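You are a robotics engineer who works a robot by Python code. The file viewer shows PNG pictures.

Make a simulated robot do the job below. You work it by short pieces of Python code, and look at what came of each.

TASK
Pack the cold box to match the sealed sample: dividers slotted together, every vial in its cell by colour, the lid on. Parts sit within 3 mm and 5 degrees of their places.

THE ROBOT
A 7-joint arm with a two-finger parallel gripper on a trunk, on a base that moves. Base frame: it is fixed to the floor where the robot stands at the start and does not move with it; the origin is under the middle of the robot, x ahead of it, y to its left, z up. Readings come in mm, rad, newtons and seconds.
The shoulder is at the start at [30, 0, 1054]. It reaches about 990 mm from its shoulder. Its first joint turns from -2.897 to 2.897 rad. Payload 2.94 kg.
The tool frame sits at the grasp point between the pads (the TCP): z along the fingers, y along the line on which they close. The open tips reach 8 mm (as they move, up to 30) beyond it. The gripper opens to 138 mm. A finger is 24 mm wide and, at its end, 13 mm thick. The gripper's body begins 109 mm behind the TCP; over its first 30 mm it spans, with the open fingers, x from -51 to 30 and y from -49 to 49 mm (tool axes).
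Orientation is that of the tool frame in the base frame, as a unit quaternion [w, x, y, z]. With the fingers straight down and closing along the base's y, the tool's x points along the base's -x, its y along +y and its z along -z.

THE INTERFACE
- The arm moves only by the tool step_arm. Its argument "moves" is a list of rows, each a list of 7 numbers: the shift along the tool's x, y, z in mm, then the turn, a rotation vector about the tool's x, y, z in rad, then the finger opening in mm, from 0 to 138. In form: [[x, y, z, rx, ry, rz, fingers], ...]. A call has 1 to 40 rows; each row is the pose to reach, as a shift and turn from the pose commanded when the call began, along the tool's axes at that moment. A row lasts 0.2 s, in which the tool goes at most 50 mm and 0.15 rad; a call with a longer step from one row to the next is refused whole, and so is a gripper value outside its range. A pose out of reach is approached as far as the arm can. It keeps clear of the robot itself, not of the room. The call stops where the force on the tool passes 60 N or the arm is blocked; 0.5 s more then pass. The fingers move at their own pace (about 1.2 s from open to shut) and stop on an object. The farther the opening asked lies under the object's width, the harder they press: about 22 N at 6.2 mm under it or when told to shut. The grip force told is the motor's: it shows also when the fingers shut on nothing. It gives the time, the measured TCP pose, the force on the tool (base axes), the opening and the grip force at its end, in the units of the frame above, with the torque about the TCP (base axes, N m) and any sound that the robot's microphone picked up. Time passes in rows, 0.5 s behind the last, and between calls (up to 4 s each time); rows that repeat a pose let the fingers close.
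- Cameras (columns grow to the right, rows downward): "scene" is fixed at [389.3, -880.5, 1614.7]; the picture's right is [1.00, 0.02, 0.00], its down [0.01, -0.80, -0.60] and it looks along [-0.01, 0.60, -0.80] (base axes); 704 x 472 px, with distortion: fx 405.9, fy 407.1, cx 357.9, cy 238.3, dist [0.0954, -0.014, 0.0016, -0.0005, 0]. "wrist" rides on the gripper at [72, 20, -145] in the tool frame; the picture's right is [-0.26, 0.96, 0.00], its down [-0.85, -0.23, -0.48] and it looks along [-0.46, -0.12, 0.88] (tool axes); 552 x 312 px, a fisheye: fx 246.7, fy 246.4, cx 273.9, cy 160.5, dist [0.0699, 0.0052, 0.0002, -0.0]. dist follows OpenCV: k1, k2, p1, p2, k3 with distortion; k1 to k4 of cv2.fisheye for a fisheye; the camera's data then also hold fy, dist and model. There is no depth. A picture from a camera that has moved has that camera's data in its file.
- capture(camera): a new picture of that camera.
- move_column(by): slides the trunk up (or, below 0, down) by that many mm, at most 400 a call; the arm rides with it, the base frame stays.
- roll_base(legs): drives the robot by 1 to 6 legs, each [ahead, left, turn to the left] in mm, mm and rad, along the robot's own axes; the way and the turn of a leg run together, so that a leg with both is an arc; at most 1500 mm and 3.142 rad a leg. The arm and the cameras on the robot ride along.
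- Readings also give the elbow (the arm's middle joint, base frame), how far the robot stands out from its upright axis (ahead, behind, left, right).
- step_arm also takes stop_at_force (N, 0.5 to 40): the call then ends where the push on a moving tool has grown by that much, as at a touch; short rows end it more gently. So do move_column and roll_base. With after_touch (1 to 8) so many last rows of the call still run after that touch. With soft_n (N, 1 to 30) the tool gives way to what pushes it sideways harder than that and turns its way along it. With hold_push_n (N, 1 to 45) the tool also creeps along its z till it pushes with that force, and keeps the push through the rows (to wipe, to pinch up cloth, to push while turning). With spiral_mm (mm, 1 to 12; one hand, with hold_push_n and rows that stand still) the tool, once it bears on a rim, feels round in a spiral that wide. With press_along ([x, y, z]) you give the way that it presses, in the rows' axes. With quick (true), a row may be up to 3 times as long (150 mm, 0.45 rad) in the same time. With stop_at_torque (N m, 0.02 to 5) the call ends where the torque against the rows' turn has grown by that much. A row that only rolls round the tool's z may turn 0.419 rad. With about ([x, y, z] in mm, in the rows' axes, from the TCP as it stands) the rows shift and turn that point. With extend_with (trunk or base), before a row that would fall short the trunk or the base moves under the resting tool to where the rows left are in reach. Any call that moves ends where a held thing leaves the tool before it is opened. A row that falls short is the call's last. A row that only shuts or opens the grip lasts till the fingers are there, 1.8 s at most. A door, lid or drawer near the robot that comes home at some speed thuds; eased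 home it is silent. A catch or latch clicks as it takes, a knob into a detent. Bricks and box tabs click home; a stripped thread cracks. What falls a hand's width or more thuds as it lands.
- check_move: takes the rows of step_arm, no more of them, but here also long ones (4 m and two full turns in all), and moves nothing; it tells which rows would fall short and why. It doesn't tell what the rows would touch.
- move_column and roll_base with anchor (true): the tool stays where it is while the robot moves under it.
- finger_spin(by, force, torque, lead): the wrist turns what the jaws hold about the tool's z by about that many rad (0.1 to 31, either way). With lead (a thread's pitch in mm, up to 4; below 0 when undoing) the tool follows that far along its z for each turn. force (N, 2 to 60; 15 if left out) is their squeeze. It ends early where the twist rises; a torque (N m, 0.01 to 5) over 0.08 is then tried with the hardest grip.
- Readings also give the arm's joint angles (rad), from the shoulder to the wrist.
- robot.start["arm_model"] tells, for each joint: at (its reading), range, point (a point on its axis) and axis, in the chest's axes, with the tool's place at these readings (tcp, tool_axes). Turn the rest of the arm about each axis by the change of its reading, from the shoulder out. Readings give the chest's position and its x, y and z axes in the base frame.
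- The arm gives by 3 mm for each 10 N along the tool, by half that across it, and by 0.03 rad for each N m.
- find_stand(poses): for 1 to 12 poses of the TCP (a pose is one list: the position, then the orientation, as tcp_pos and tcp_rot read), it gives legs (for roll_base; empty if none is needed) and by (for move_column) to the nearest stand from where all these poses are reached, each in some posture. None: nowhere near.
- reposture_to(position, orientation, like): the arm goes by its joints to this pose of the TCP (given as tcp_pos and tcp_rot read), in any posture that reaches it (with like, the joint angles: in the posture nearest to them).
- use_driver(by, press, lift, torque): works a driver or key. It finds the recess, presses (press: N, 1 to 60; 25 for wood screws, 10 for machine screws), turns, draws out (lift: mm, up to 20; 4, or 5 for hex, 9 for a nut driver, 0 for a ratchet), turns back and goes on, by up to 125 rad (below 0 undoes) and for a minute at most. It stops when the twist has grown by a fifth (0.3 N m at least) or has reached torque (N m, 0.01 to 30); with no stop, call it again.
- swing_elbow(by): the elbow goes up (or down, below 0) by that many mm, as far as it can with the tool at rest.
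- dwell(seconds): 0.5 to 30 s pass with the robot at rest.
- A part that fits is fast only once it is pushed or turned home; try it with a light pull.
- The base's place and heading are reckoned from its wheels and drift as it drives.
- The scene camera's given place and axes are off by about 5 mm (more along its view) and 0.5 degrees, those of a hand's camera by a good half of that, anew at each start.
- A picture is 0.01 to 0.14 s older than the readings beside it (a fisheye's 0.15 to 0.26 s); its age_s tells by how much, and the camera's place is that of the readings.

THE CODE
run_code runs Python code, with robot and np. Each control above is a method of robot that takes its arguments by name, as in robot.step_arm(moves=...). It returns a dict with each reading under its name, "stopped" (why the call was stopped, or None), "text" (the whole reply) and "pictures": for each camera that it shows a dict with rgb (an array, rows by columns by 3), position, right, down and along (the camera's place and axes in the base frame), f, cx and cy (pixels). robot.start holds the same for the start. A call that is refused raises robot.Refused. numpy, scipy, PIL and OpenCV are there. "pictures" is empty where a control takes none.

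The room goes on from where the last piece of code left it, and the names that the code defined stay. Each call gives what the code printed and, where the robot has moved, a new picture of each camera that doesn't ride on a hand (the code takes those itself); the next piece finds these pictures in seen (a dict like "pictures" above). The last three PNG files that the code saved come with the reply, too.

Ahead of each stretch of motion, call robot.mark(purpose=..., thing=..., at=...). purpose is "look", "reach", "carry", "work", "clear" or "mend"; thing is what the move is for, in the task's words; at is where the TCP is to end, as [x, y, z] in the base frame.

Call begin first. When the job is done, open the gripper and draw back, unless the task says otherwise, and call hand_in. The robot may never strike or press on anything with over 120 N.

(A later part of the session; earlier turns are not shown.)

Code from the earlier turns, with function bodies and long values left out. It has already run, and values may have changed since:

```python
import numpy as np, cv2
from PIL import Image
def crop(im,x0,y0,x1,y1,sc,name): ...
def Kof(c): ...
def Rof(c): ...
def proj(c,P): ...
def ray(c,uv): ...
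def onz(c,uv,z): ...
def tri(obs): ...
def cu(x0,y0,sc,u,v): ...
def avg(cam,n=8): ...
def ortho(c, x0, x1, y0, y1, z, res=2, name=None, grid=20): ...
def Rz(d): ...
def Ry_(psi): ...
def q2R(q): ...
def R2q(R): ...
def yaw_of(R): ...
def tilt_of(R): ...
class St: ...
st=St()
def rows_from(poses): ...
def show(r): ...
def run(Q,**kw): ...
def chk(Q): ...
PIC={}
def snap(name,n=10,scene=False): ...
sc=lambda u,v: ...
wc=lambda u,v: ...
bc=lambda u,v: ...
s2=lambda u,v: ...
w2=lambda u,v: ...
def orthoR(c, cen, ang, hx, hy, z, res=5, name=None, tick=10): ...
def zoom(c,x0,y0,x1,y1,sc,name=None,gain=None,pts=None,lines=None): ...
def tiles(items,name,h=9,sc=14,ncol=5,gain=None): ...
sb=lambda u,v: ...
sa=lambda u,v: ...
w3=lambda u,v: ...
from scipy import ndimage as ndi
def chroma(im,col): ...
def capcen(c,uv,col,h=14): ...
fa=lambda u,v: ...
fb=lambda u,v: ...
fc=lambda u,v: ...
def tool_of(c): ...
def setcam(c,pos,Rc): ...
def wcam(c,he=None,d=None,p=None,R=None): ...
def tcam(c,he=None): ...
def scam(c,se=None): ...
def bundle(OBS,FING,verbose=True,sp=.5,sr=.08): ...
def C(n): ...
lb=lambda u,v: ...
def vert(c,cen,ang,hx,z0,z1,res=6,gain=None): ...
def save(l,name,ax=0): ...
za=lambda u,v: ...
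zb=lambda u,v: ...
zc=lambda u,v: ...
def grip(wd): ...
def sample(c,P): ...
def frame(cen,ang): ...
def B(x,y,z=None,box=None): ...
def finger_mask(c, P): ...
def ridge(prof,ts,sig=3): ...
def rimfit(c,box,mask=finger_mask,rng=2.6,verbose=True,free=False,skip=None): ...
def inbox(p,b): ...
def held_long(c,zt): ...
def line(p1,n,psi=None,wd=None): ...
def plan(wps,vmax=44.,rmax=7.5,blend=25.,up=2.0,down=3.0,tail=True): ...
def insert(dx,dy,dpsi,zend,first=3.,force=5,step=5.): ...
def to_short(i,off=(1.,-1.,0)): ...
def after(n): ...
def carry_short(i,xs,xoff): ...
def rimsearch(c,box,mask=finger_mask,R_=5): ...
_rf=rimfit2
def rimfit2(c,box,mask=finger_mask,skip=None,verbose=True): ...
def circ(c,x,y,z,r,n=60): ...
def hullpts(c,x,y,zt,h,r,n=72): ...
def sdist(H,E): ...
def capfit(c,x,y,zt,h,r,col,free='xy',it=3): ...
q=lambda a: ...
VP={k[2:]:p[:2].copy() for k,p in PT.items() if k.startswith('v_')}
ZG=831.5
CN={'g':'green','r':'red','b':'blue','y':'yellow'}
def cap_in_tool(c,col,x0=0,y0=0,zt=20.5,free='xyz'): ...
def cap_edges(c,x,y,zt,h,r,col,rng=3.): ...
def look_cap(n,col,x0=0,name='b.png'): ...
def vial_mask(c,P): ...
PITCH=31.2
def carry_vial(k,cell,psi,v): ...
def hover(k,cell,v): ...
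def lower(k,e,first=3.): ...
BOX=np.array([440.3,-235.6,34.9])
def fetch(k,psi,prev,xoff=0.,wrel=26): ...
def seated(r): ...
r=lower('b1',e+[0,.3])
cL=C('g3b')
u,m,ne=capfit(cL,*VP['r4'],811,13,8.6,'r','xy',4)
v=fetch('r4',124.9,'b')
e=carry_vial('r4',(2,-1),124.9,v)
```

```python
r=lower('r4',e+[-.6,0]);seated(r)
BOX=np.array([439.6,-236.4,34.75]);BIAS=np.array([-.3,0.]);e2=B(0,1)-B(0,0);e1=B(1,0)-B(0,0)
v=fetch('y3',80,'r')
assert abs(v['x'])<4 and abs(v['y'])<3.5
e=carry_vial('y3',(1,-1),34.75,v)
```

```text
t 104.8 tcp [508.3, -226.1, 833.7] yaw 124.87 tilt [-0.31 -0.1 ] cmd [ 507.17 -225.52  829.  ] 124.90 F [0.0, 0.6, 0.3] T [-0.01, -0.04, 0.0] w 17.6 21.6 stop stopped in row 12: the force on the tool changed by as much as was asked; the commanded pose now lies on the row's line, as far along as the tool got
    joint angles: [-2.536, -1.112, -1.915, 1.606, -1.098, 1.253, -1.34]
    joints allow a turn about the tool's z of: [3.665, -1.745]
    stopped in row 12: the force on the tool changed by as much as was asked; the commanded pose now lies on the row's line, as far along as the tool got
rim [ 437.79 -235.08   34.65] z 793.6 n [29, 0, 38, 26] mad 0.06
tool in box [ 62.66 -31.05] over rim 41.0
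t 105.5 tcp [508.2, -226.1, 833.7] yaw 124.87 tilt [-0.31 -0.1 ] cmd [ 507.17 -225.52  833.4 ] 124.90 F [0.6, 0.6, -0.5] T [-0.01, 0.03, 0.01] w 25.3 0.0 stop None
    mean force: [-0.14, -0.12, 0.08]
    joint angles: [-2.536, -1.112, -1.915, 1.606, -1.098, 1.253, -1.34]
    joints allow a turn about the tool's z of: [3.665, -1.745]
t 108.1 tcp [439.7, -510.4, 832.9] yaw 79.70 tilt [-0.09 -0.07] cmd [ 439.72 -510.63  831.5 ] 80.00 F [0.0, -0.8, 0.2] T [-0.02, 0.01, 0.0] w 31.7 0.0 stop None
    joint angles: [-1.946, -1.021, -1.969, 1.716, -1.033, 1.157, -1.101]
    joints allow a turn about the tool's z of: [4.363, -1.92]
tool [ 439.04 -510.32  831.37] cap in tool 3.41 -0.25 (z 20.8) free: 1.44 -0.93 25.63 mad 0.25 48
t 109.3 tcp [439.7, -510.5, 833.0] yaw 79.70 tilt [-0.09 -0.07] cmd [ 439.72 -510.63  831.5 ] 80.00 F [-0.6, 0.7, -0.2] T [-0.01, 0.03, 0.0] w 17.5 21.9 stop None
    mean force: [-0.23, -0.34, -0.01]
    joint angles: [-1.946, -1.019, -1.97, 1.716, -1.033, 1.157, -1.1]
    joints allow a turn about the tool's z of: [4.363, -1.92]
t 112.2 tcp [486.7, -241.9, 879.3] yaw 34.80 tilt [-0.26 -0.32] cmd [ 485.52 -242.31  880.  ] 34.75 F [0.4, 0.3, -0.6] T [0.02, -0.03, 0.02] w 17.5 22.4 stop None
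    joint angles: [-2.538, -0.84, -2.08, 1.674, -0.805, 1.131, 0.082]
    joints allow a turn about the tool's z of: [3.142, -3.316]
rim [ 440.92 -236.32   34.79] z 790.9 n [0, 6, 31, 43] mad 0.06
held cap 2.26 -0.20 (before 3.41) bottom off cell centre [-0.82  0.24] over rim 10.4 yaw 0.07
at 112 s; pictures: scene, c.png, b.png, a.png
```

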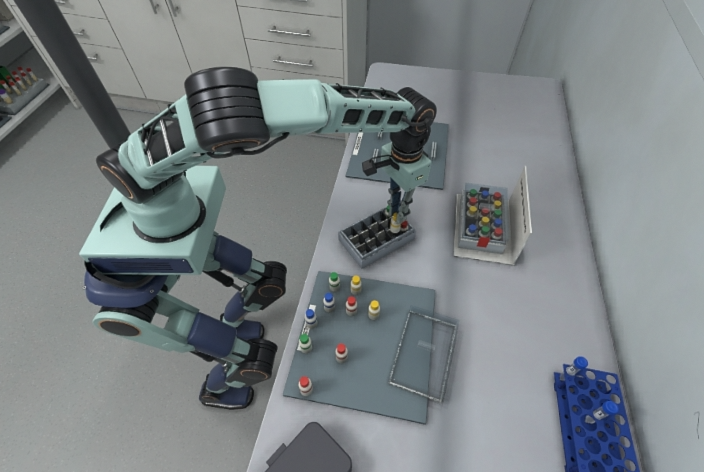

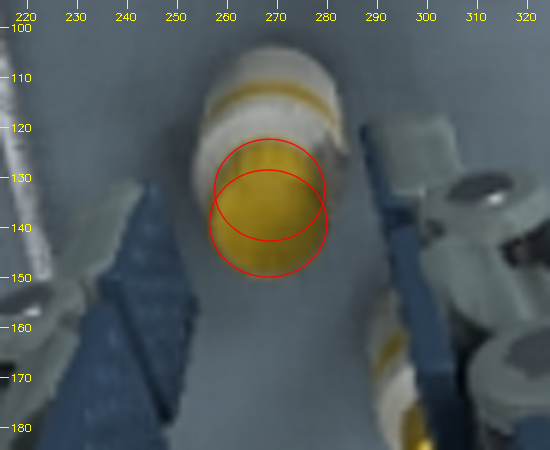

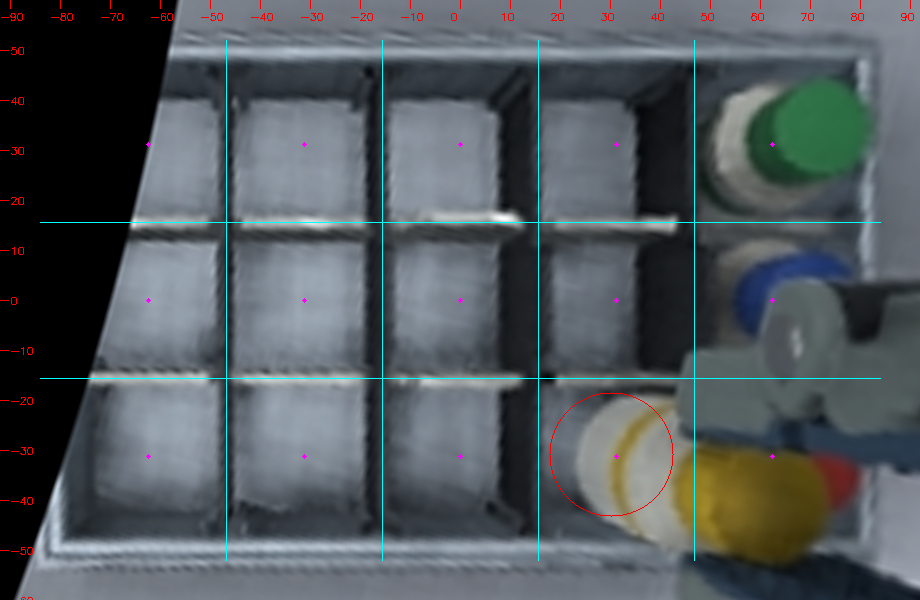

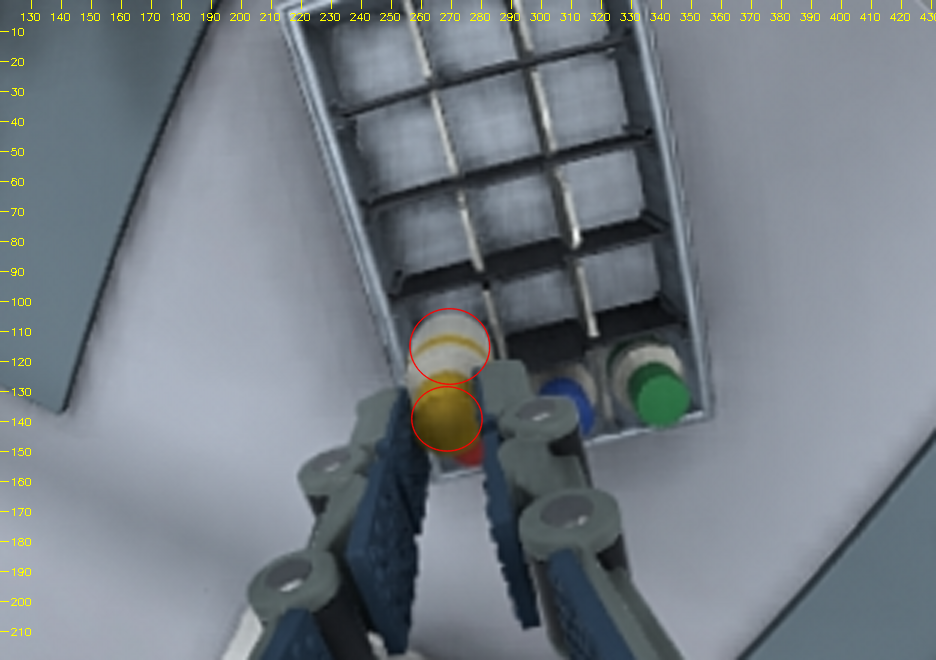

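```python
r=lower('y3',e+[.7,0]);seated(r)
v=fetch('g2',34.75,'y')
assert abs(v['x'])<4.5 and abs(v['y'])<3.5
e=carry_vial('g2',(0,-1),34.75,v)
```

```text
t 115.3 tcp [485.3, -242.7, 833.7] yaw 34.91 tilt [-0.18 -0.18] cmd [ 485.76 -242.43  829.  ] 34.75 F [0.6, 0.7, 0.5] T [0.01, 0.02, -0.01] w 17.5 21.6 stop stopped in row 12: the force on the tool changed by as much as was asked; the commanded pose now lies on the row's line, as far along as the tool got
    joint angles: [-2.552, -0.922, -2.11, 1.705, -0.899, 1.068, 0.14]
    joints allow a turn about the tool's z of: [3.142, -3.316]
    stopped in row 12: the force on the tool changed by as much as was asked; the commanded pose now lies on the row's line, as far along as the tool got
rim [ 440.4  -235.33   34.79] z 792.9 n [0, 4, 31, 41] mad 0.08
tool in box [ 33.3  -30.87] over rim 40.5
t 115.8 tcp [485.7, -243.7, 833.3] yaw 34.91 tilt [-0.18 -0.18] cmd [ 485.76 -242.43  833.4 ] 34.75 F [-0.3, 0.0, 0.2] T [-0.04, 0.03, 0.02] w 25.6 0.0 stop None
    mean force: [-0.07, 0.1, 0.4]
    joint angles: [-2.55, -0.922, -2.11, 1.707, -0.899, 1.066, 0.14]
    joints allow a turn about the tool's z of: [3.142, -3.316]
t 119.0 tcp [282.5, -535.8, 832.2] yaw 34.33 tilt [-0.26 -0.32] cmd [ 282.79 -536.08  831.5 ] 34.75 F [0.6, 0.4, 0.0] T [-0.05, -0.02, -0.02] w 31.9 0.0 stop None
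    joint angles: [-1.541, -0.75, -1.965, 2.162, -0.948, 0.899, -0.436]
    joints allow a turn about the tool's z of: [3.84, -2.793]
tool [ 283.07 -535.78  831.46] cap in tool 1.50 -2.39 (z 20.7) free: 1.05 -2.58 21.79 mad 0.03 48
t 120.2 tcp [282.6, -535.8, 832.6] yaw 34.33 tilt [-0.26 -0.32] cmd [ 282.79 -536.08  831.5 ] 34.75 F [0.2, 0.0, -0.2] T [-0.02, 0.0, -0.03] w 17.9 21.5 stop None
    mean force: [-0.3, -0.33, 0.19]
    joint angles: [-1.539, -0.75, -1.962, 2.162, -0.944, 0.901, -0.438]
    joints allow a turn about the tool's z of: [3.84, -2.793]
t 123.4 tcp [459.5, -260.0, 878.5] yaw 34.44 tilt [-0.15 -0.29] cmd [ 458.32 -261.18  880.  ] 34.75 F [0.7, 0.1, -0.1] T [-0.03, 0.01, 0.01] w 17.9 21.7 stop None
    joint angles: [-2.438, -0.796, -2.037, 1.792, -0.81, 1.091, 0.098]
    joints allow a turn about the tool's z of: [3.142, -3.316]
rim [ 435.62 -237.86   34.78] z 791.4 n [29, 0, 21, 50] mad 0.10
held cap 1.13 -0.09 (before 1.50) bottom off cell centre [3.35 0.52] over rim 10.5 yaw -0.33
at 123 s; pictures: scene, c.png, b.png, a.png
```

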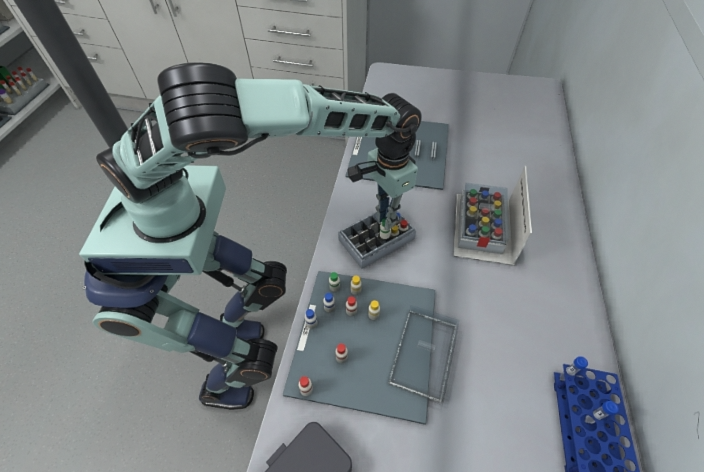

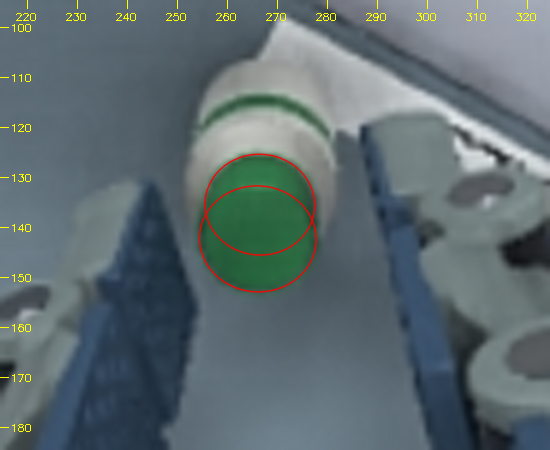

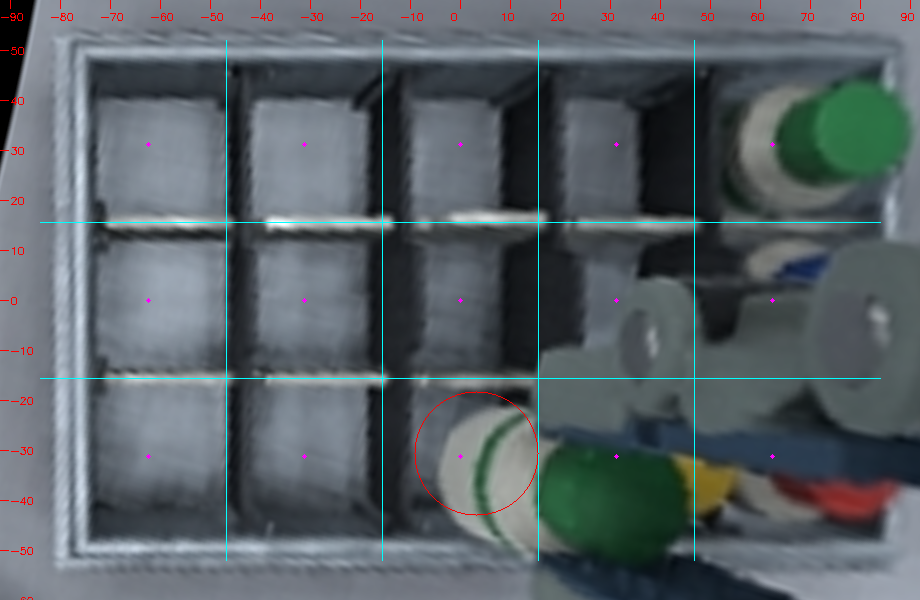

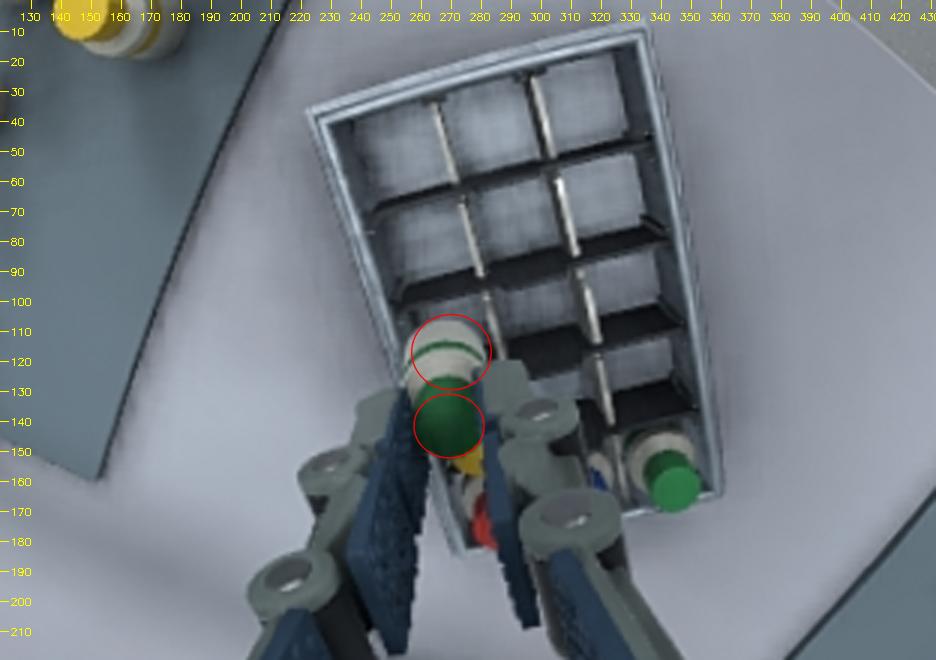

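```python
def gridfit(c,box,z=788.5,R_=6,mask=vial_mask):
    # x of the grid from the ends of the long dividers' bright tops, y from their ridges
    f=frame(box,box[2]);xs=np.arange(-90,90,.25);ts=np.arange(-R_,R_+.01,.25);ys=[]
    tot=0
    for j in (-.5,.5):
        U,T=np.meshgrid(np.r_[np.arange(-72,-20,1.),np.arange(22,72,1.)],ts);P=f(U,j*PITCH+T,z+0*T)
        ok=~mask(c,P[[0,-1]]).any(0)
        if ok.sum()>5: tot=tot-ndi.gaussian_filter1d(sample(c,P)[:,ok].mean(1),3,order=2)*ok.sum()
    dy=ts[np.argmax(tot)];score=np.zeros(len(ts))
    for j in (-.5,.5):
        P=f(xs,j*PITCH+dy+0*xs,z+0*xs);pr=sample(c,P);bad=ndi.binary_dilation(mask(c,P),iterations=6)
        g=np.clip(ndi.gaussian_filter1d(pr,3,order=1),-5,5);g[bad]=0
        for i in (-2,-1,1,2):
            score+=np.interp(i*PITCH-12.4+ts,xs,g)-np.interp(i*PITCH+12.4+ts,xs,g)
    dx=ts[np.argmax(ndi.gaussian_filter1d(score,2))]
    return np.r_[f(dx,dy,0)[:2],box[2]]
for n in ('g3d','b1d','r4d','y3d','g2d'):
    cL=C(n);bg=gridfit(cL,BOX);b,z=_rf(cL,bg,vial_mask,1.8,None,False);print(n,bg,b,round(z,1),inbox(bg,b))
oo=[]
for n,x in (('g3d',1.3),('b1d',1.5),('r4d',.4),('g2d',1.3)):
    tc=tcam(PIC[n]);oo.append(zoom(PIC[n],245,95,295,155,6,lines=[circ(tc,x,0,20.7+dz,rr) for dz,rr in ((56.3,12.5),)]))
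save(oo,'a.png',1)
save([orthoR(tcam(PIC[n]),(0,0),0,22,22,20.7+31,7) for n in ('g3d','b1d','r4d','g2d')],'b.png',1)
```

```text
g3d [ 440.71 -236.24   34.75] [ 440.64 -236.26   34.92] 793.0 [ 0.07 -0.02]
b1d [ 439.03 -235.58   34.75] [ 438.54 -235.97   34.67] 791.9 [0.63 0.05]
r4d [ 438.7  -236.42   34.75] [ 438.03 -236.95   34.66] 791.6 [0.86 0.06]
y3d [ 440.79 -236.79   34.75] [ 440.92 -236.32   34.79] 790.9 [-0.38 -0.32]
g2d [ 439.24 -235.44   34.75] [ 438.73 -235.69   34.8 ] 791.4 [ 0.56 -0.08]
at 123 s; pictures: a.png, b.png
```

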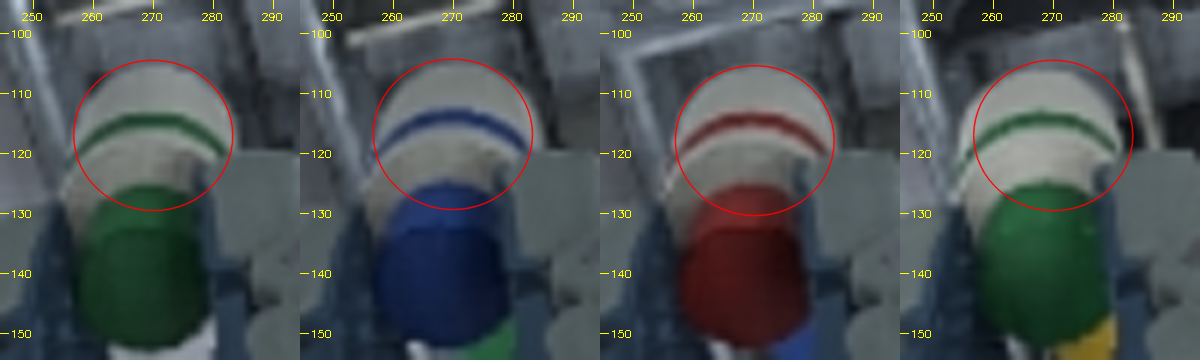

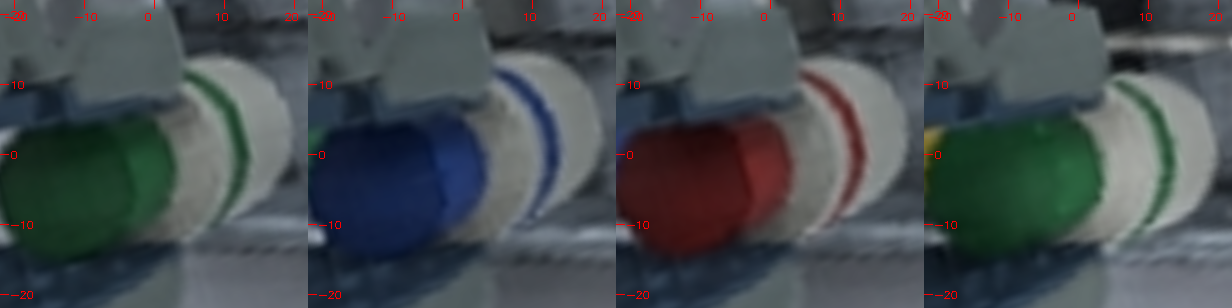

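```python
def boxfit(cL,mask=vial_mask):
    bg=gridfit(cL,BOX,mask=mask);b,z=_rf(cL,bg,mask,1.8,None,False)
    d=inbox(bg,b);print('box',b,'z %.1f'%z,'grid-rim',d)
    if np.abs(d).max()<1.6: b=np.r_[(b[:2]+bg[:2])/2,b[2]]
    else: print('FITS DISAGREE');b=bg
    return b,z
def band(c,col,x,zt,hb=30.):
    tc=tcam(c);f=c['rgb'].astype(np.float32);Rr,G,Bb=f[...,0],f[...,1],f[...,2]
    q={'r':Rr-(G+Bb)/2,'g':G-(Rr+Bb)/2,'b':Bb-(Rr+G)/2,'y':(Rr+G)/2-Bb}[col]
    a=np.radians(np.linspace(-45,70,40));best=[]
    X,Y=np.meshgrid(x+np.arange(-2.5,2.51,.1),np.arange(-3.5,3.51,.1))
    P=np.stack([X[...,None]+12.5*np.cos(a),Y[...,None]+12.5*np.sin(a),np.full(X.shape+a.shape,zt+hb)],-1)
    uv=proj(tc,P.reshape(-1,3));S=ndi.map_coordinates(q,[uv[:,1],uv[:,0]],order=3).reshape(P.shape[:-1]).mean(-1)
    k=np.unravel_index(S.argmax(),S.shape);return np.array([X[k],Y[k]])
for n,x,zt in (('g3b',2.0,20.1),('g3d',2.,20.1),('b1b',1.64,20.6),('b1d',1.64,20.6),('r4b',.34,22),('r4d',.34,22),('y3b',3.4,20.8),('y3d',3.4,20.8),('g2b',1.5,20.7),('g2d',1.5,20.7)):
    print(n,band(PIC[n],n[0],x,zt)-[x,0],end='; ')
print()
def lower(k,e,first=3.):
    r=insert(-e[0],-e[1],0,ZG-2.5,first=first,force=4)
    c=snap(k+'e',6);cL=C(k+'e');p,R=cL['tp'],cL['tR']
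    try:
        b,z=boxfit(cL);print('tool in box',inbox(p+R@[0,0,30],b),'over rim %.1f'%(p[2]-z))
    except Exception as ex: print('fit',ex)
    zoom(c,120,0,432,220,3,'a.png')
    return r
r=lower('g2',np.array([-.2,-1.1]));seated(r)
for n in ('g2b','g2d','y3b','b1b'):
    for k in ('b2','b3','r1','r2','r3','y1','y2','g1'):
        cL=C(n);uv=proj(cL,np.r_[VP[k],805])[0]
        if 20<uv[0]<530 and 15<uv[1]<230 and not vial_mask(cL,np.r_[VP[k],805][None])[0]:
            u,m,ne=capfit(cL,*VP[k],811,13,8.6,k[0],'xy',4);print(n,k,np.array([u['x'],u['y']])-VP[k],round(m,2),ne)
```

```text
g3b [-0.6 -0.4]; g3d [-1.6  0. ]; b1b [-0.6  2. ]; b1d [-0.9  0. ]; r4b [-0.5  0.4]; r4d [-0.4 -0.2]; y3b [-0.9 -0.5]; y3d [-1.5  0. ]; g2b [-0.8 -2.5]; g2d [-0.8 -1.1]; 
t 126.5 tcp [458.6, -261.1, 833.6] yaw 34.44 tilt [-0.15 -0.29] cmd [ 457.85 -260.16  829.  ] 34.75 F [-0.2, -0.3, 0.8] T [-0.01, -0.03, -0.01] w 17.9 20.9 stop stopped in row 12: the force on the tool changed by as much as was asked; the commanded pose now lies on the row's line, as far along as the tool got
    joint angles: [-2.475, -0.864, -2.103, 1.82, -0.888, 1.014, 0.148]
    joints allow a turn about the tool's z of: [3.142, -3.316]
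    stopped in row 12: the force on the tool changed by as much as was asked; the commanded pose now lies on the row's line, as far along as the tool got
box [ 439.93 -236.15   34.72] z 791.8 grid-rim [ 0.84 -0.01]
tool in box [  0.19 -30.34] over rim 40.0
g2b r3 [ 1.21 -1.83] 0.02 48
g2d y2 [-2.   -2.33] 0.0 48
y3b b2 [ 0.82 -4.59] 0.18 48
y3b b3 [ 1.52 -3.52] 0.24 48
y3b r1 [-0.03 -5.21] 0.22 48
y3b r2 [ 0.93 -2.27] 0.25 48
y3b y1 [-0.04 -5.64] 0.19 48
y3b g1 [ 0.58 -5.49] 0.24 48
b1b b2 [-0.93 -3.17] 0.02 48
b1b b3 [-1.21 -2.89] 0.24 48
b1b r1 [-0.98 -3.87] 0.24 48
b1b y2 [-1.22 -3.41] 0.23 48
b1b g1 [-0.92 -2.99] 0.03 48
at 127 s; pictures: scene, a.png
```

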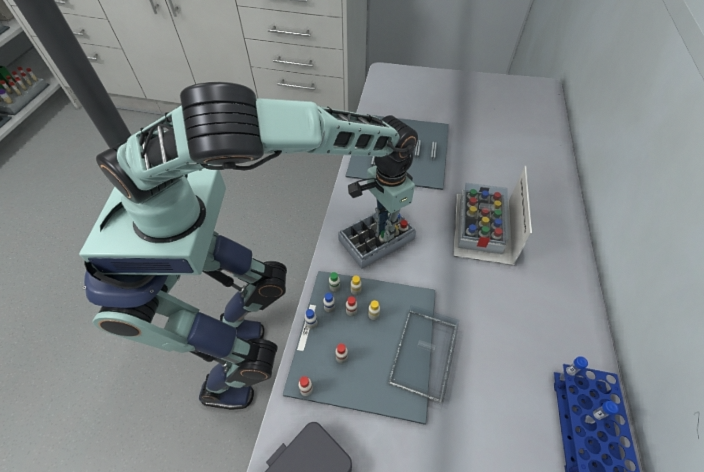

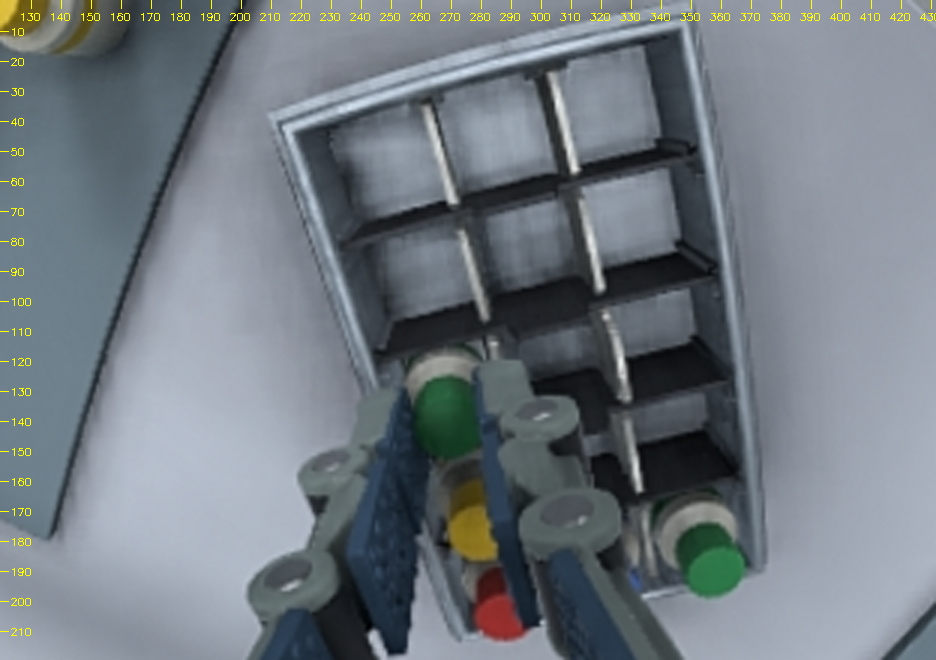

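```python
for k in ('b2','b3','r1','y1','y2','g1'): VP[k]=VP[k]+[-.5,-3.]
for k in ('r2','r3'): VP[k]=VP[k]+[.8,-2.2]
def hover(k,cell,v):
    cx,cy=cell[0]*PITCH,cell[1]*PITCH
    c=snap(k+'d',8);cL=C(k+'d');p,R=cL['tp'],cL['tR']
    b,z=boxfit(cL);tc=tcam(c)
    bd=band(c,k[0],v['x'],v['z']);bx=bd[0]+.7;by=bd[1]*1.7
    bot=p+R@[bx,by,v['z']+56.3];e=inbox(bot,b)-[cx,cy]
    print('foot in tool %.2f %.2f'%(bx,by),'(cap before %.2f)'%v['x'],'foot off cell centre',e,'over rim %.1f'%(bot[2]-z),'yaw',round(yaw_of(R)-b[2],2))
    o=orthoR(cL,b,b[2],92,60,z-3.5,5)
    for i in (-1.5,-.5,.5,1.5): cv2.line(o,(int((i*PITCH+92)*5),40),(int((i*PITCH+92)*5),560),(0,255,255),1)
    for j in (-.5,.5): cv2.line(o,(40,int((60-j*PITCH)*5)),(880,int((60-j*PITCH)*5)),(0,255,255),1)
    cv2.circle(o,(int((cx+e[0]+92)*5),int((60-cy-e[1])*5)),int(62.5),(255,0,0),1)
    Image.fromarray(o).save('b.png')
    zoom(c,120,0,432,220,3,'a.png',lines=[circ(tc,bx,by,v['z']+56.3,12.5)])
    return e
v=fetch('b2',34.75,'g')
assert abs(v['x'])<4.5 and abs(v['y'])<3
e=carry_vial('b2',(-1,-1),34.75,v)
```

```text
t 127.1 tcp [458.5, -261.1, 833.5] yaw 34.33 tilt [-0.23 -0.43] cmd [ 457.85 -260.16  833.3 ] 34.75 F [0.0, -0.2, 1.0] T [0.01, 0.02, -0.04] w 25.6 0.1 stop None
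    mean force: [0.23, -0.29, 0.56]
    joint angles: [-2.475, -0.864, -2.103, 1.82, -0.888, 1.014, 0.148]
    joints allow a turn about the tool's z of: [3.142, -3.316]
t 129.6 tcp [327.5, -441.6, 831.7] yaw 34.55 tilt [0. 0.] cmd [ 327.32 -441.76  831.5 ] 34.75 F [-0.2, 0.8, -0.1] T [0.0, 0.01, -0.03] w 31.5 0.0 stop None
    joint angles: [-1.806, -0.71, -1.986, 2.194, -0.915, 0.855, -0.19]
    joints allow a turn about the tool's z of: [3.491, -3.142]
tool [ 326.13 -441.23  830.39] cap in tool -1.12 -0.87 (z 20.3) free: -1.60 -1.03 21.43 mad 0.03 48
t 130.8 tcp [327.5, -441.7, 831.7] yaw 34.55 tilt [0. 0.] cmd [ 327.32 -441.76  831.5 ] 34.75 F [0.0, -0.1, 0.0] T [0.01, 0.02, 0.0] w 17.6 22.2 stop None
    mean force: [-0.05, 0.12, -0.05]
    joint angles: [-1.808, -0.71, -1.986, 2.194, -0.915, 0.855, -0.19]
    joints allow a turn about the tool's z of: [3.491, -3.142]
t 133.3 tcp [431.5, -279.9, 878.8] yaw 34.44 tilt [-0.19 -0.18] cmd [ 430.53 -280.46  880.  ] 34.75 F [0.4, 0.3, -0.7] T [0.0, -0.03, -0.04] w 17.6 21.7 stop None
    joint angles: [-2.335, -0.752, -1.997, 1.897, -0.803, 1.051, 0.086]
    joints allow a turn about the tool's z of: [3.142, -3.316]
box [ 440.07 -236.95   34.86] z 791.3 grid-rim [-0.07 -0.28]
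foot in tool -0.82 -1.36 (cap before -1.12) foot off cell centre [-0.29 -0.46] over rim 11.1 yaw -0.26
at 133 s; pictures: scene, c.png, b.png, a.png
```

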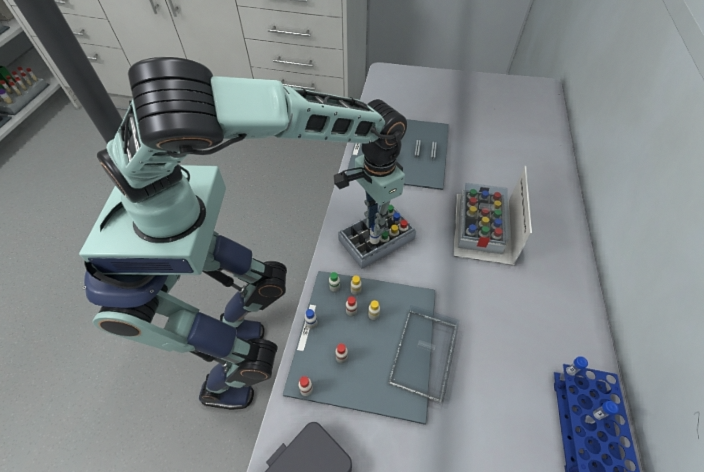

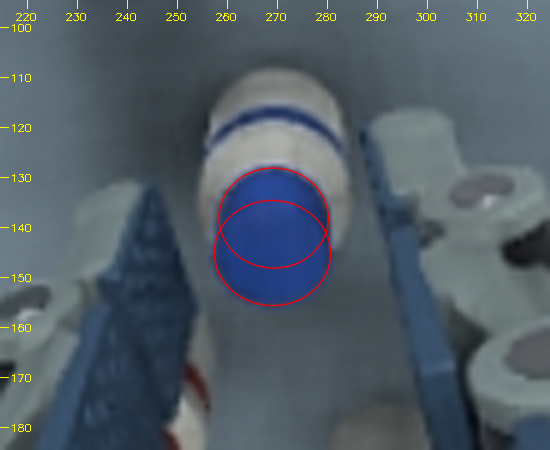

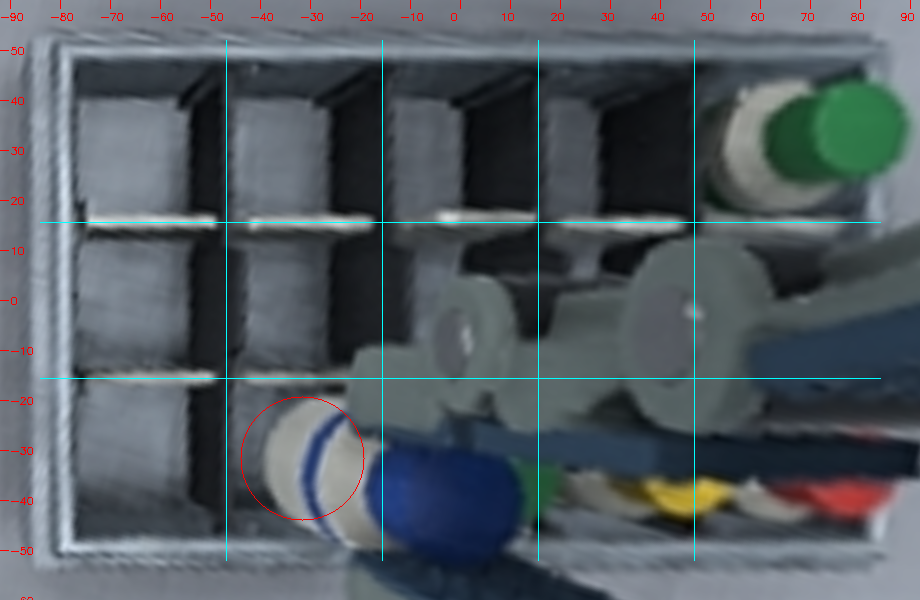

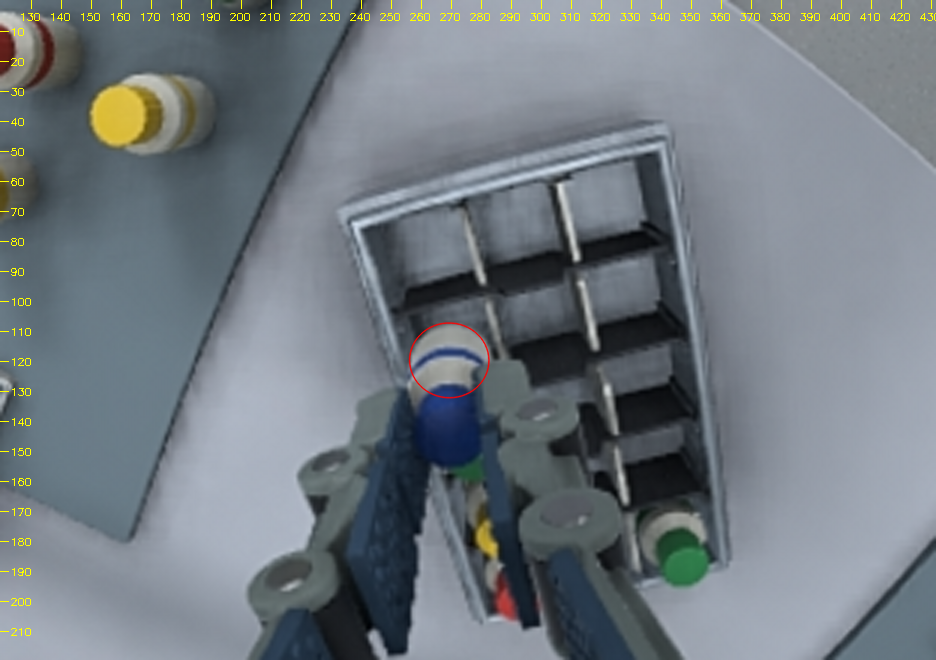

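```python
r=lower('b2',e+[0,.4]);seated(r)
v=fetch('r3',34.75,'b')
assert abs(v['x'])<4.5 and abs(v['y'])<3
e=carry_vial('r3',(-2,-1),34.75,v)
```

```text
t 136.5 tcp [431.3, -281.4, 830.1] yaw 34.44 tilt [-0.08 -0.14] cmd [ 430.73 -280.24  829.  ] 34.75 F [0.3, -0.5, 0.5] T [0.01, -0.01, 0.0] w 17.6 21.6 stop stopped in row 12: the force on the tool changed by as much as was asked; the commanded pose now lies on the row's line, as far along as the tool got
    joint angles: [-2.393, -0.813, -2.093, 1.925, -0.883, 0.958, 0.134]
    joints allow a turn about the tool's z of: [3.142, -3.316]
    stopped in row 12: the force on the tool changed by as much as was asked; the commanded pose now lies on the row's line, as far along as the tool got
box [ 439.96 -236.09   34.84] z 792.3 grid-rim [ 0.77 -0.05]
tool in box [-33.1 -31.4] over rim 38.0
t 137.0 tcp [431.3, -281.4, 830.0] yaw 34.44 tilt [-0.19 -0.18] cmd [ 430.73 -280.24  829.8 ] 34.75 F [0.0, 0.5, -0.2] T [0.02, -0.02, -0.01] w 25.0 0.1 stop None
    mean force: [-0.03, -0.03, 0.31]
    joint angles: [-2.393, -0.813, -2.093, 1.925, -0.883, 0.958, 0.134]
    joints allow a turn about the tool's z of: [3.142, -3.316]
t 140.5 tcp [290.5, -625.7, 833.6] yaw 34.66 tilt [-0.18 -0.18] cmd [ 291.07 -625.68  831.5 ] 34.75 F [-0.1, -0.2, 0.5] T [0.01, 0.02, -0.02] w 31.6 0.1 stop None
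    joint angles: [-1.515, -0.852, -2.028, 1.929, -0.937, 1.0, -0.67]
    joints allow a turn about the tool's z of: [4.014, -2.443]
tool [ 290.68 -626.5   833.05] cap in tool -0.74 1.17 (z 21.4) free: -1.16 1.07 22.37 mad 0.01 48
t 141.0 tcp [290.8, -625.7, 833.6] yaw 34.66 tilt [-0.18 -0.18] cmd [ 291.07 -625.68  831.5 ] 34.75 F [0.4, 0.0, 0.4] T [0.0, 0.02, -0.04] w 17.6 11.5 stop None
    mean force: [-0.1, 0.1, -0.09]
    joint angles: [-1.517, -0.852, -2.028, 1.929, -0.937, 1.002, -0.668]
    joints allow a turn about the tool's z of: [4.014, -2.443]
t 144.3 tcp [405.9, -296.8, 881.3] yaw 34.66 tilt [-0.18 -0.18] cmd [ 405.2  -298.03  880.  ] 34.75 F [0.4, 0.5, 0.0] T [0.01, 0.02, -0.01] w 17.6 22.0 stop None
    joint angles: [-2.25, -0.684, -1.984, 1.988, -0.764, 0.998, 0.04]
    joints allow a turn about the tool's z of: [3.316, -3.316]
box [ 440.96 -236.21   34.8 ] z 792.0 grid-rim [0.77 0.12]
foot in tool -1.44 -0.17 (cap before -0.74) foot off cell centre [0.67 1.43] over rim 9.9 yaw -0.11
at 144 s; pictures: scene, c.png, b.png, a.png
```

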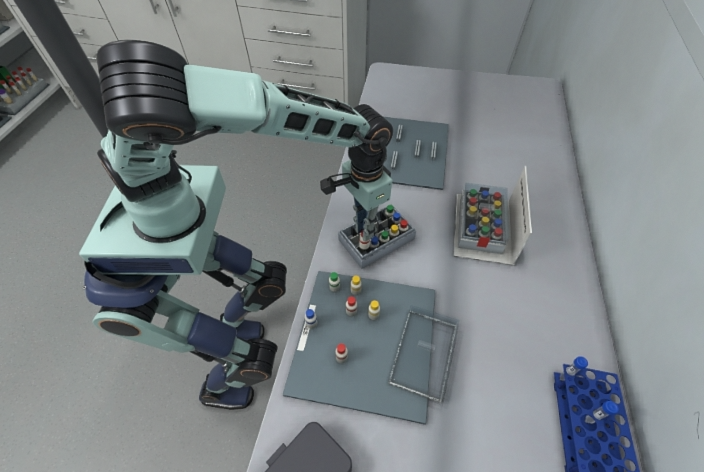

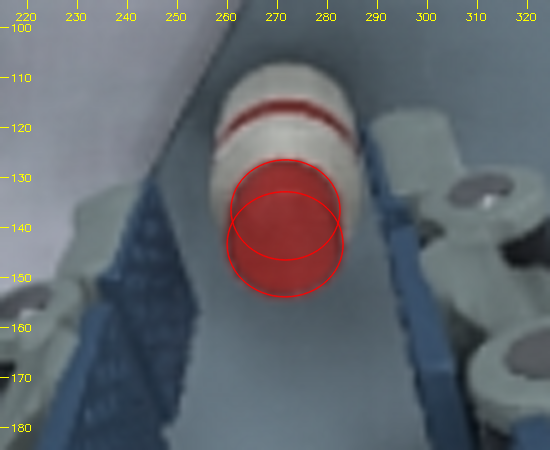

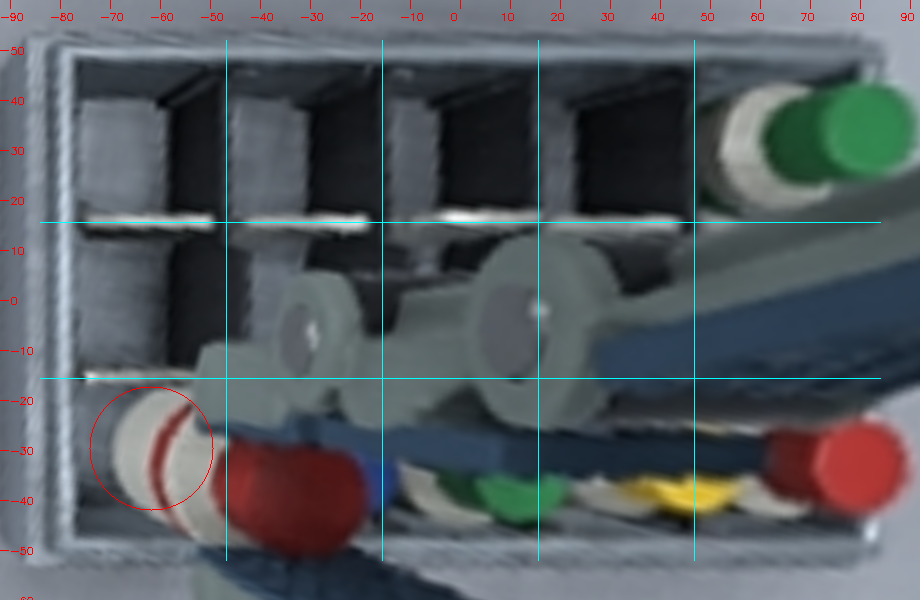

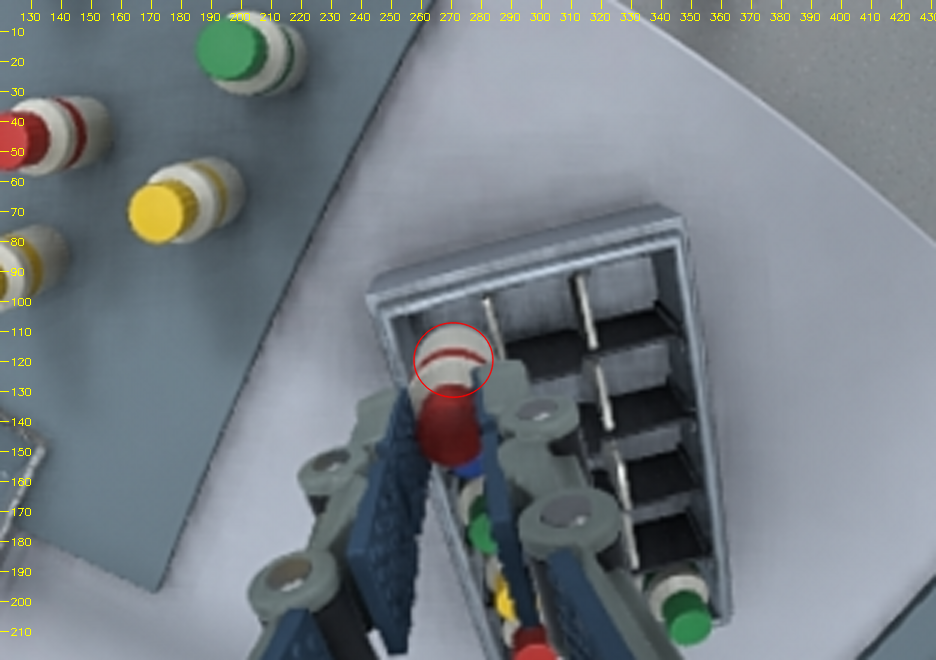

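```python
r=lower('r3',e+[0,-.3]);seated(r)
v=fetch('y1',80,'r')
assert abs(v['x'])<4.5 and abs(v['y'])<3
e=carry_vial('y1',(-1,0),124.75,v)
```

```text
t 147.5 tcp [404.6, -298.3, 833.6] yaw 34.66 tilt [-0.18 -0.18] cmd [ 405.3  -299.34  829.  ] 34.75 F [0.4, 0.6, 0.3] T [0.01, 0.0, -0.04] w 17.6 22.3 stop stopped in row 12: the force on the tool changed by as much as was asked; the commanded pose now lies on the row's line, as far along as the tool got
    joint angles: [-2.307, -0.756, -2.077, 2.019, -0.866, 0.913, 0.106]
    joints allow a turn about the tool's z of: [3.142, -3.316]
    stopped in row 12: the force on the tool changed by as much as was asked; the commanded pose now lies on the row's line, as far along as the tool got
box [ 440.17 -236.4    34.8 ] z 792.0 grid-rim [0.53 0.07]
tool in box [-64.85 -31.17] over rim 41.4
t 148.0 tcp [404.5, -298.3, 833.6] yaw 34.66 tilt [-0.18 -0.18] cmd [ 405.3  -299.34  833.3 ] 34.75 F [0.2, -0.3, -0.1] T [-0.01, -0.02, 0.01] w 26.6 0.1 stop None
    mean force: [0.12, -0.19, -0.14]
    joint angles: [-2.307, -0.757, -2.077, 2.019, -0.866, 0.913, 0.106]
    joints allow a turn about the tool's z of: [3.142, -3.316]
t 150.6 tcp [386.3, -394.5, 831.5] yaw 79.86 tilt [0. 0.] cmd [ 387.72 -396.22  831.5 ] 80.00 F [-0.2, -0.9, -0.2] T [0.0, -0.01, 0.02] w 31.0 0.1 stop None
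    joint angles: [-1.977, -0.894, -1.911, 2.047, -1.031, 1.026, -0.787]
    joints allow a turn about the tool's z of: [4.189, -2.269]
tool [ 386.21 -395.55  830.48] cap in tool -1.08 -2.53 (z 20.2) free: -1.72 -2.74 21.69 mad 0.02 48
t 151.8 tcp [386.3, -394.6, 831.5] yaw 79.86 tilt [-0.01 -0.16] cmd [ 387.72 -396.22  831.5 ] 80.00 F [0.0, -0.3, -0.2] T [0.01, 0.0, 0.01] w 17.7 22.2 stop None
    mean force: [-0.17, 0.16, -0.05]
    joint angles: [-1.977, -0.892, -1.911, 2.047, -1.031, 1.028, -0.787]
    joints allow a turn about the tool's z of: [4.189, -2.269]
t 154.5 tcp [415.4, -255.3, 879.5] yaw 124.46 tilt [-0.05 -0.1 ] cmd [ 414.28 -255.07  880.  ] 124.75 F [0.4, 0.2, -0.6] T [0.02, 0.0, -0.01] w 17.7 21.9 stop None
    joint angles: [-2.267, -0.949, -1.751, 1.951, -1.025, 1.215, -1.255]
    joints allow a turn about the tool's z of: [4.712, -1.92]
box [ 440.35 -236.7    34.82] z 788.9 grid-rim [-0.45 -1.33]
foot in tool -0.48 -2.04 (cap before -1.08) foot off cell centre [ 1.1  -0.84] over rim 12.0 yaw 89.69
at 155 s; pictures: scene, c.png, b.png, a.png
```

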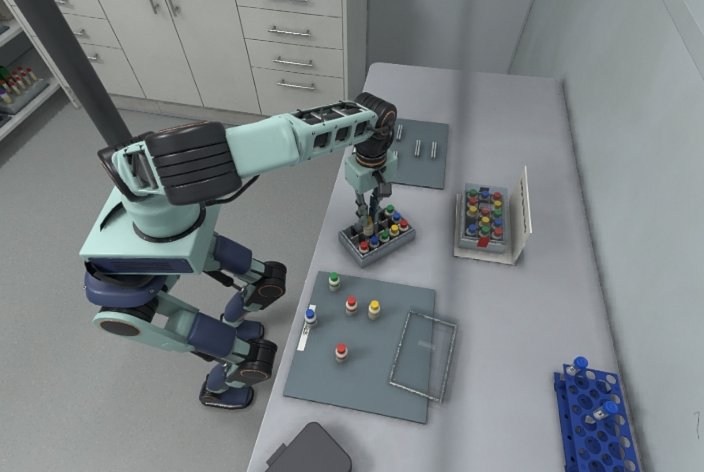

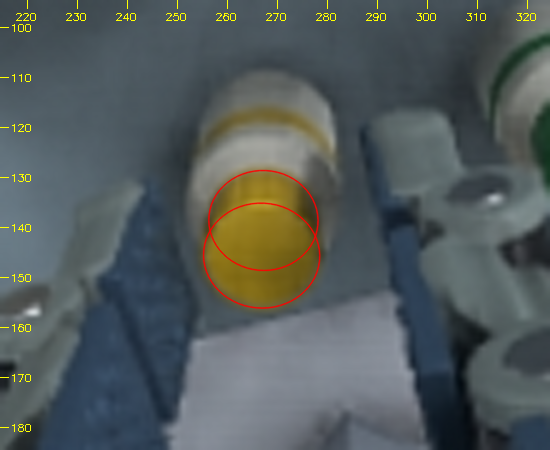

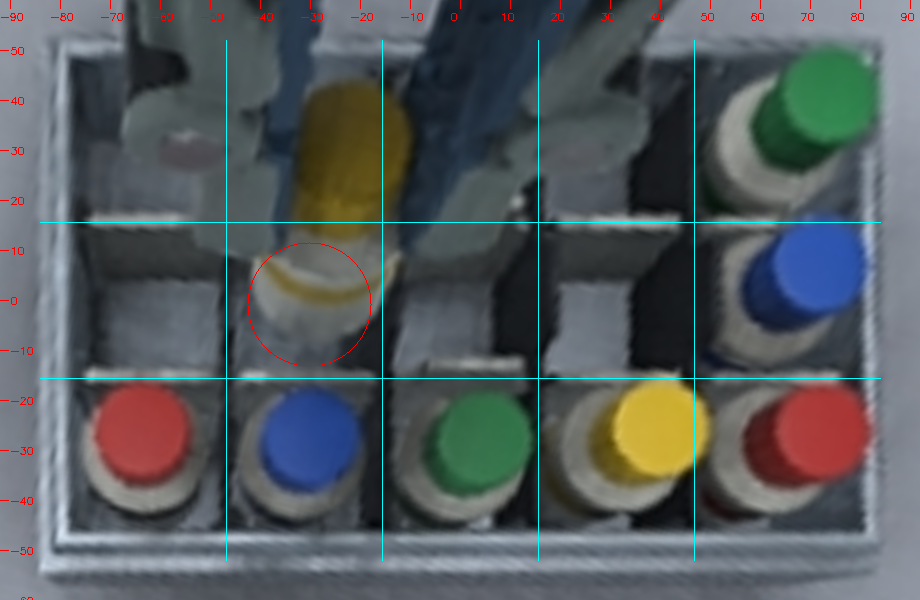

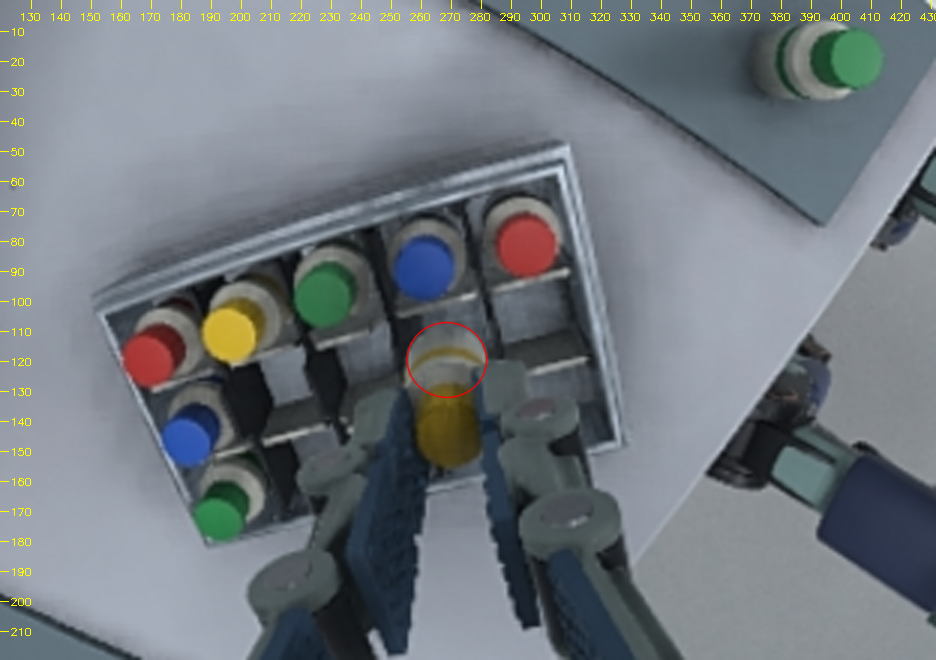

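```python
r=lower('y1',np.array([.5,-1.4]));seated(r)
cL=C('r3d')
for k in ('y1','r1','y2','g1'):
    u,m,ne=capfit(cL,*VP[k],811,13,8.6,k[0],'xy',4);print(k,np.array([u['x'],u['y']])-VP[k],round(m,2),ne)
cL=C('y1b')
for k in ('y1','g1'):
    u,m,ne=capfit(cL,*VP[k],811,13,8.6,k[0],'xy',4);print(k,np.array([u['x'],u['y']])-VP[k],round(m,2),ne)
VP['r1']=VP['r1']+[.5,.3]
v=fetch('r1',100,'y',xoff=5.)
assert abs(v['x']-5)<2.5 and abs(v['y'])<3
e=carry_vial('r1',(0,0),79.75,v)
```

```text
t 157.7 tcp [413.0, -255.2, 830.9] yaw 124.46 tilt [-0.05 -0.1 ] cmd [ 413.07 -254.21  829.  ] 124.75 F [0.0, -0.1, 0.6] T [0.0, 0.03, 0.03] w 17.7 22.0 stop stopped in row 12: the force on the tool changed by as much as was asked; the commanded pose now lies on the row's line, as far along as the tool got
    joint angles: [-2.307, -1.005, -1.845, 1.986, -1.115, 1.136, -1.203]
    joints allow a turn about the tool's z of: [4.712, -1.92]
    stopped in row 12: the force on the tool changed by as much as was asked; the commanded pose now lies on the row's line, as far along as the tool got
box [ 440.97 -236.27   34.7 ] z 793.2 grid-rim [ 1.05 -0.07]
tool in box [-32.96  -0.44] over rim 37.9
y1 [0.87 1.26] 0.02 48
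r1 [0.67 0.94] 0.02 48
y2 [0.33 1.24] 0.0 48
g1 [0.8  1.34] 0.22 48
y1 [0.93 0.89] 0.19 48
g1 [0.77 1.19] 0.01 48
t 158.2 tcp [413.0, -255.2, 831.0] yaw 124.46 tilt [-0.05 -0.1 ] cmd [ 413.07 -254.21  830.6 ] 124.75 F [0.3, -0.7, 0.0] T [-0.02, -0.01, 0.02] w 25.7 0.0 stop None
    mean force: [-0.18, 0.0, 0.18]
    joint angles: [-2.307, -1.005, -1.845, 1.986, -1.115, 1.136, -1.204]
    joints allow a turn about the tool's z of: [4.712, -1.92]
t 160.5 tcp [379.8, -444.1, 833.0] yaw 100.14 tilt [-0.32 -0.03] cmd [ 378.28 -444.57  831.5 ] 100.00 F [0.4, -0.6, 0.5] T [-0.02, 0.04, 0.0] w 31.5 0.1 stop None
    joint angles: [-1.857, -0.963, -1.859, 2.016, -1.084, 1.103, -1.23]
    joints allow a turn about the tool's z of: [4.712, -1.92]
tool [ 380.51 -443.27  832.7 ] cap in tool 5.80 1.15 (z 21.2) free: 4.10 0.64 25.42 mad 0.27 48
t 161.7 tcp [378.3, -442.8, 832.4] yaw 99.57 tilt [-0.24 -0.1 ] cmd [ 378.28 -444.57  831.5 ] 100.00 F [0.6, 0.1, 0.8] T [-0.02, 0.02, 0.04] w 17.6 21.6 stop None
    mean force: [0.07, -0.03, -0.04]
    joint angles: [-1.854, -0.962, -1.859, 2.019, -1.084, 1.1, -1.22]
    joints allow a turn about the tool's z of: [4.712, -1.92]
t 164.4 tcp [440.9, -229.6, 878.5] yaw 79.70 tilt [-0.18 -0.15] cmd [ 440.33 -230.69  880.  ] 79.75 F [0.7, 0.0, -0.1] T [-0.03, 0.0, -0.01] w 17.6 21.7 stop None
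    joint angles: [-2.423, -0.852, -1.916, 1.847, -0.895, 1.138, -0.553]
    joints allow a turn about the tool's z of: [3.84, -2.618]
box [ 438.84 -236.41   34.8 ] z 791.4 grid-rim [ 0.37 -0.18]
foot in tool 5.90 0.17 (cap before 5.80) foot off cell centre [-1.26  0.37] over rim 11.5 yaw 45.05
at 164 s; pictures: scene, c.png, b.png, a.png
```

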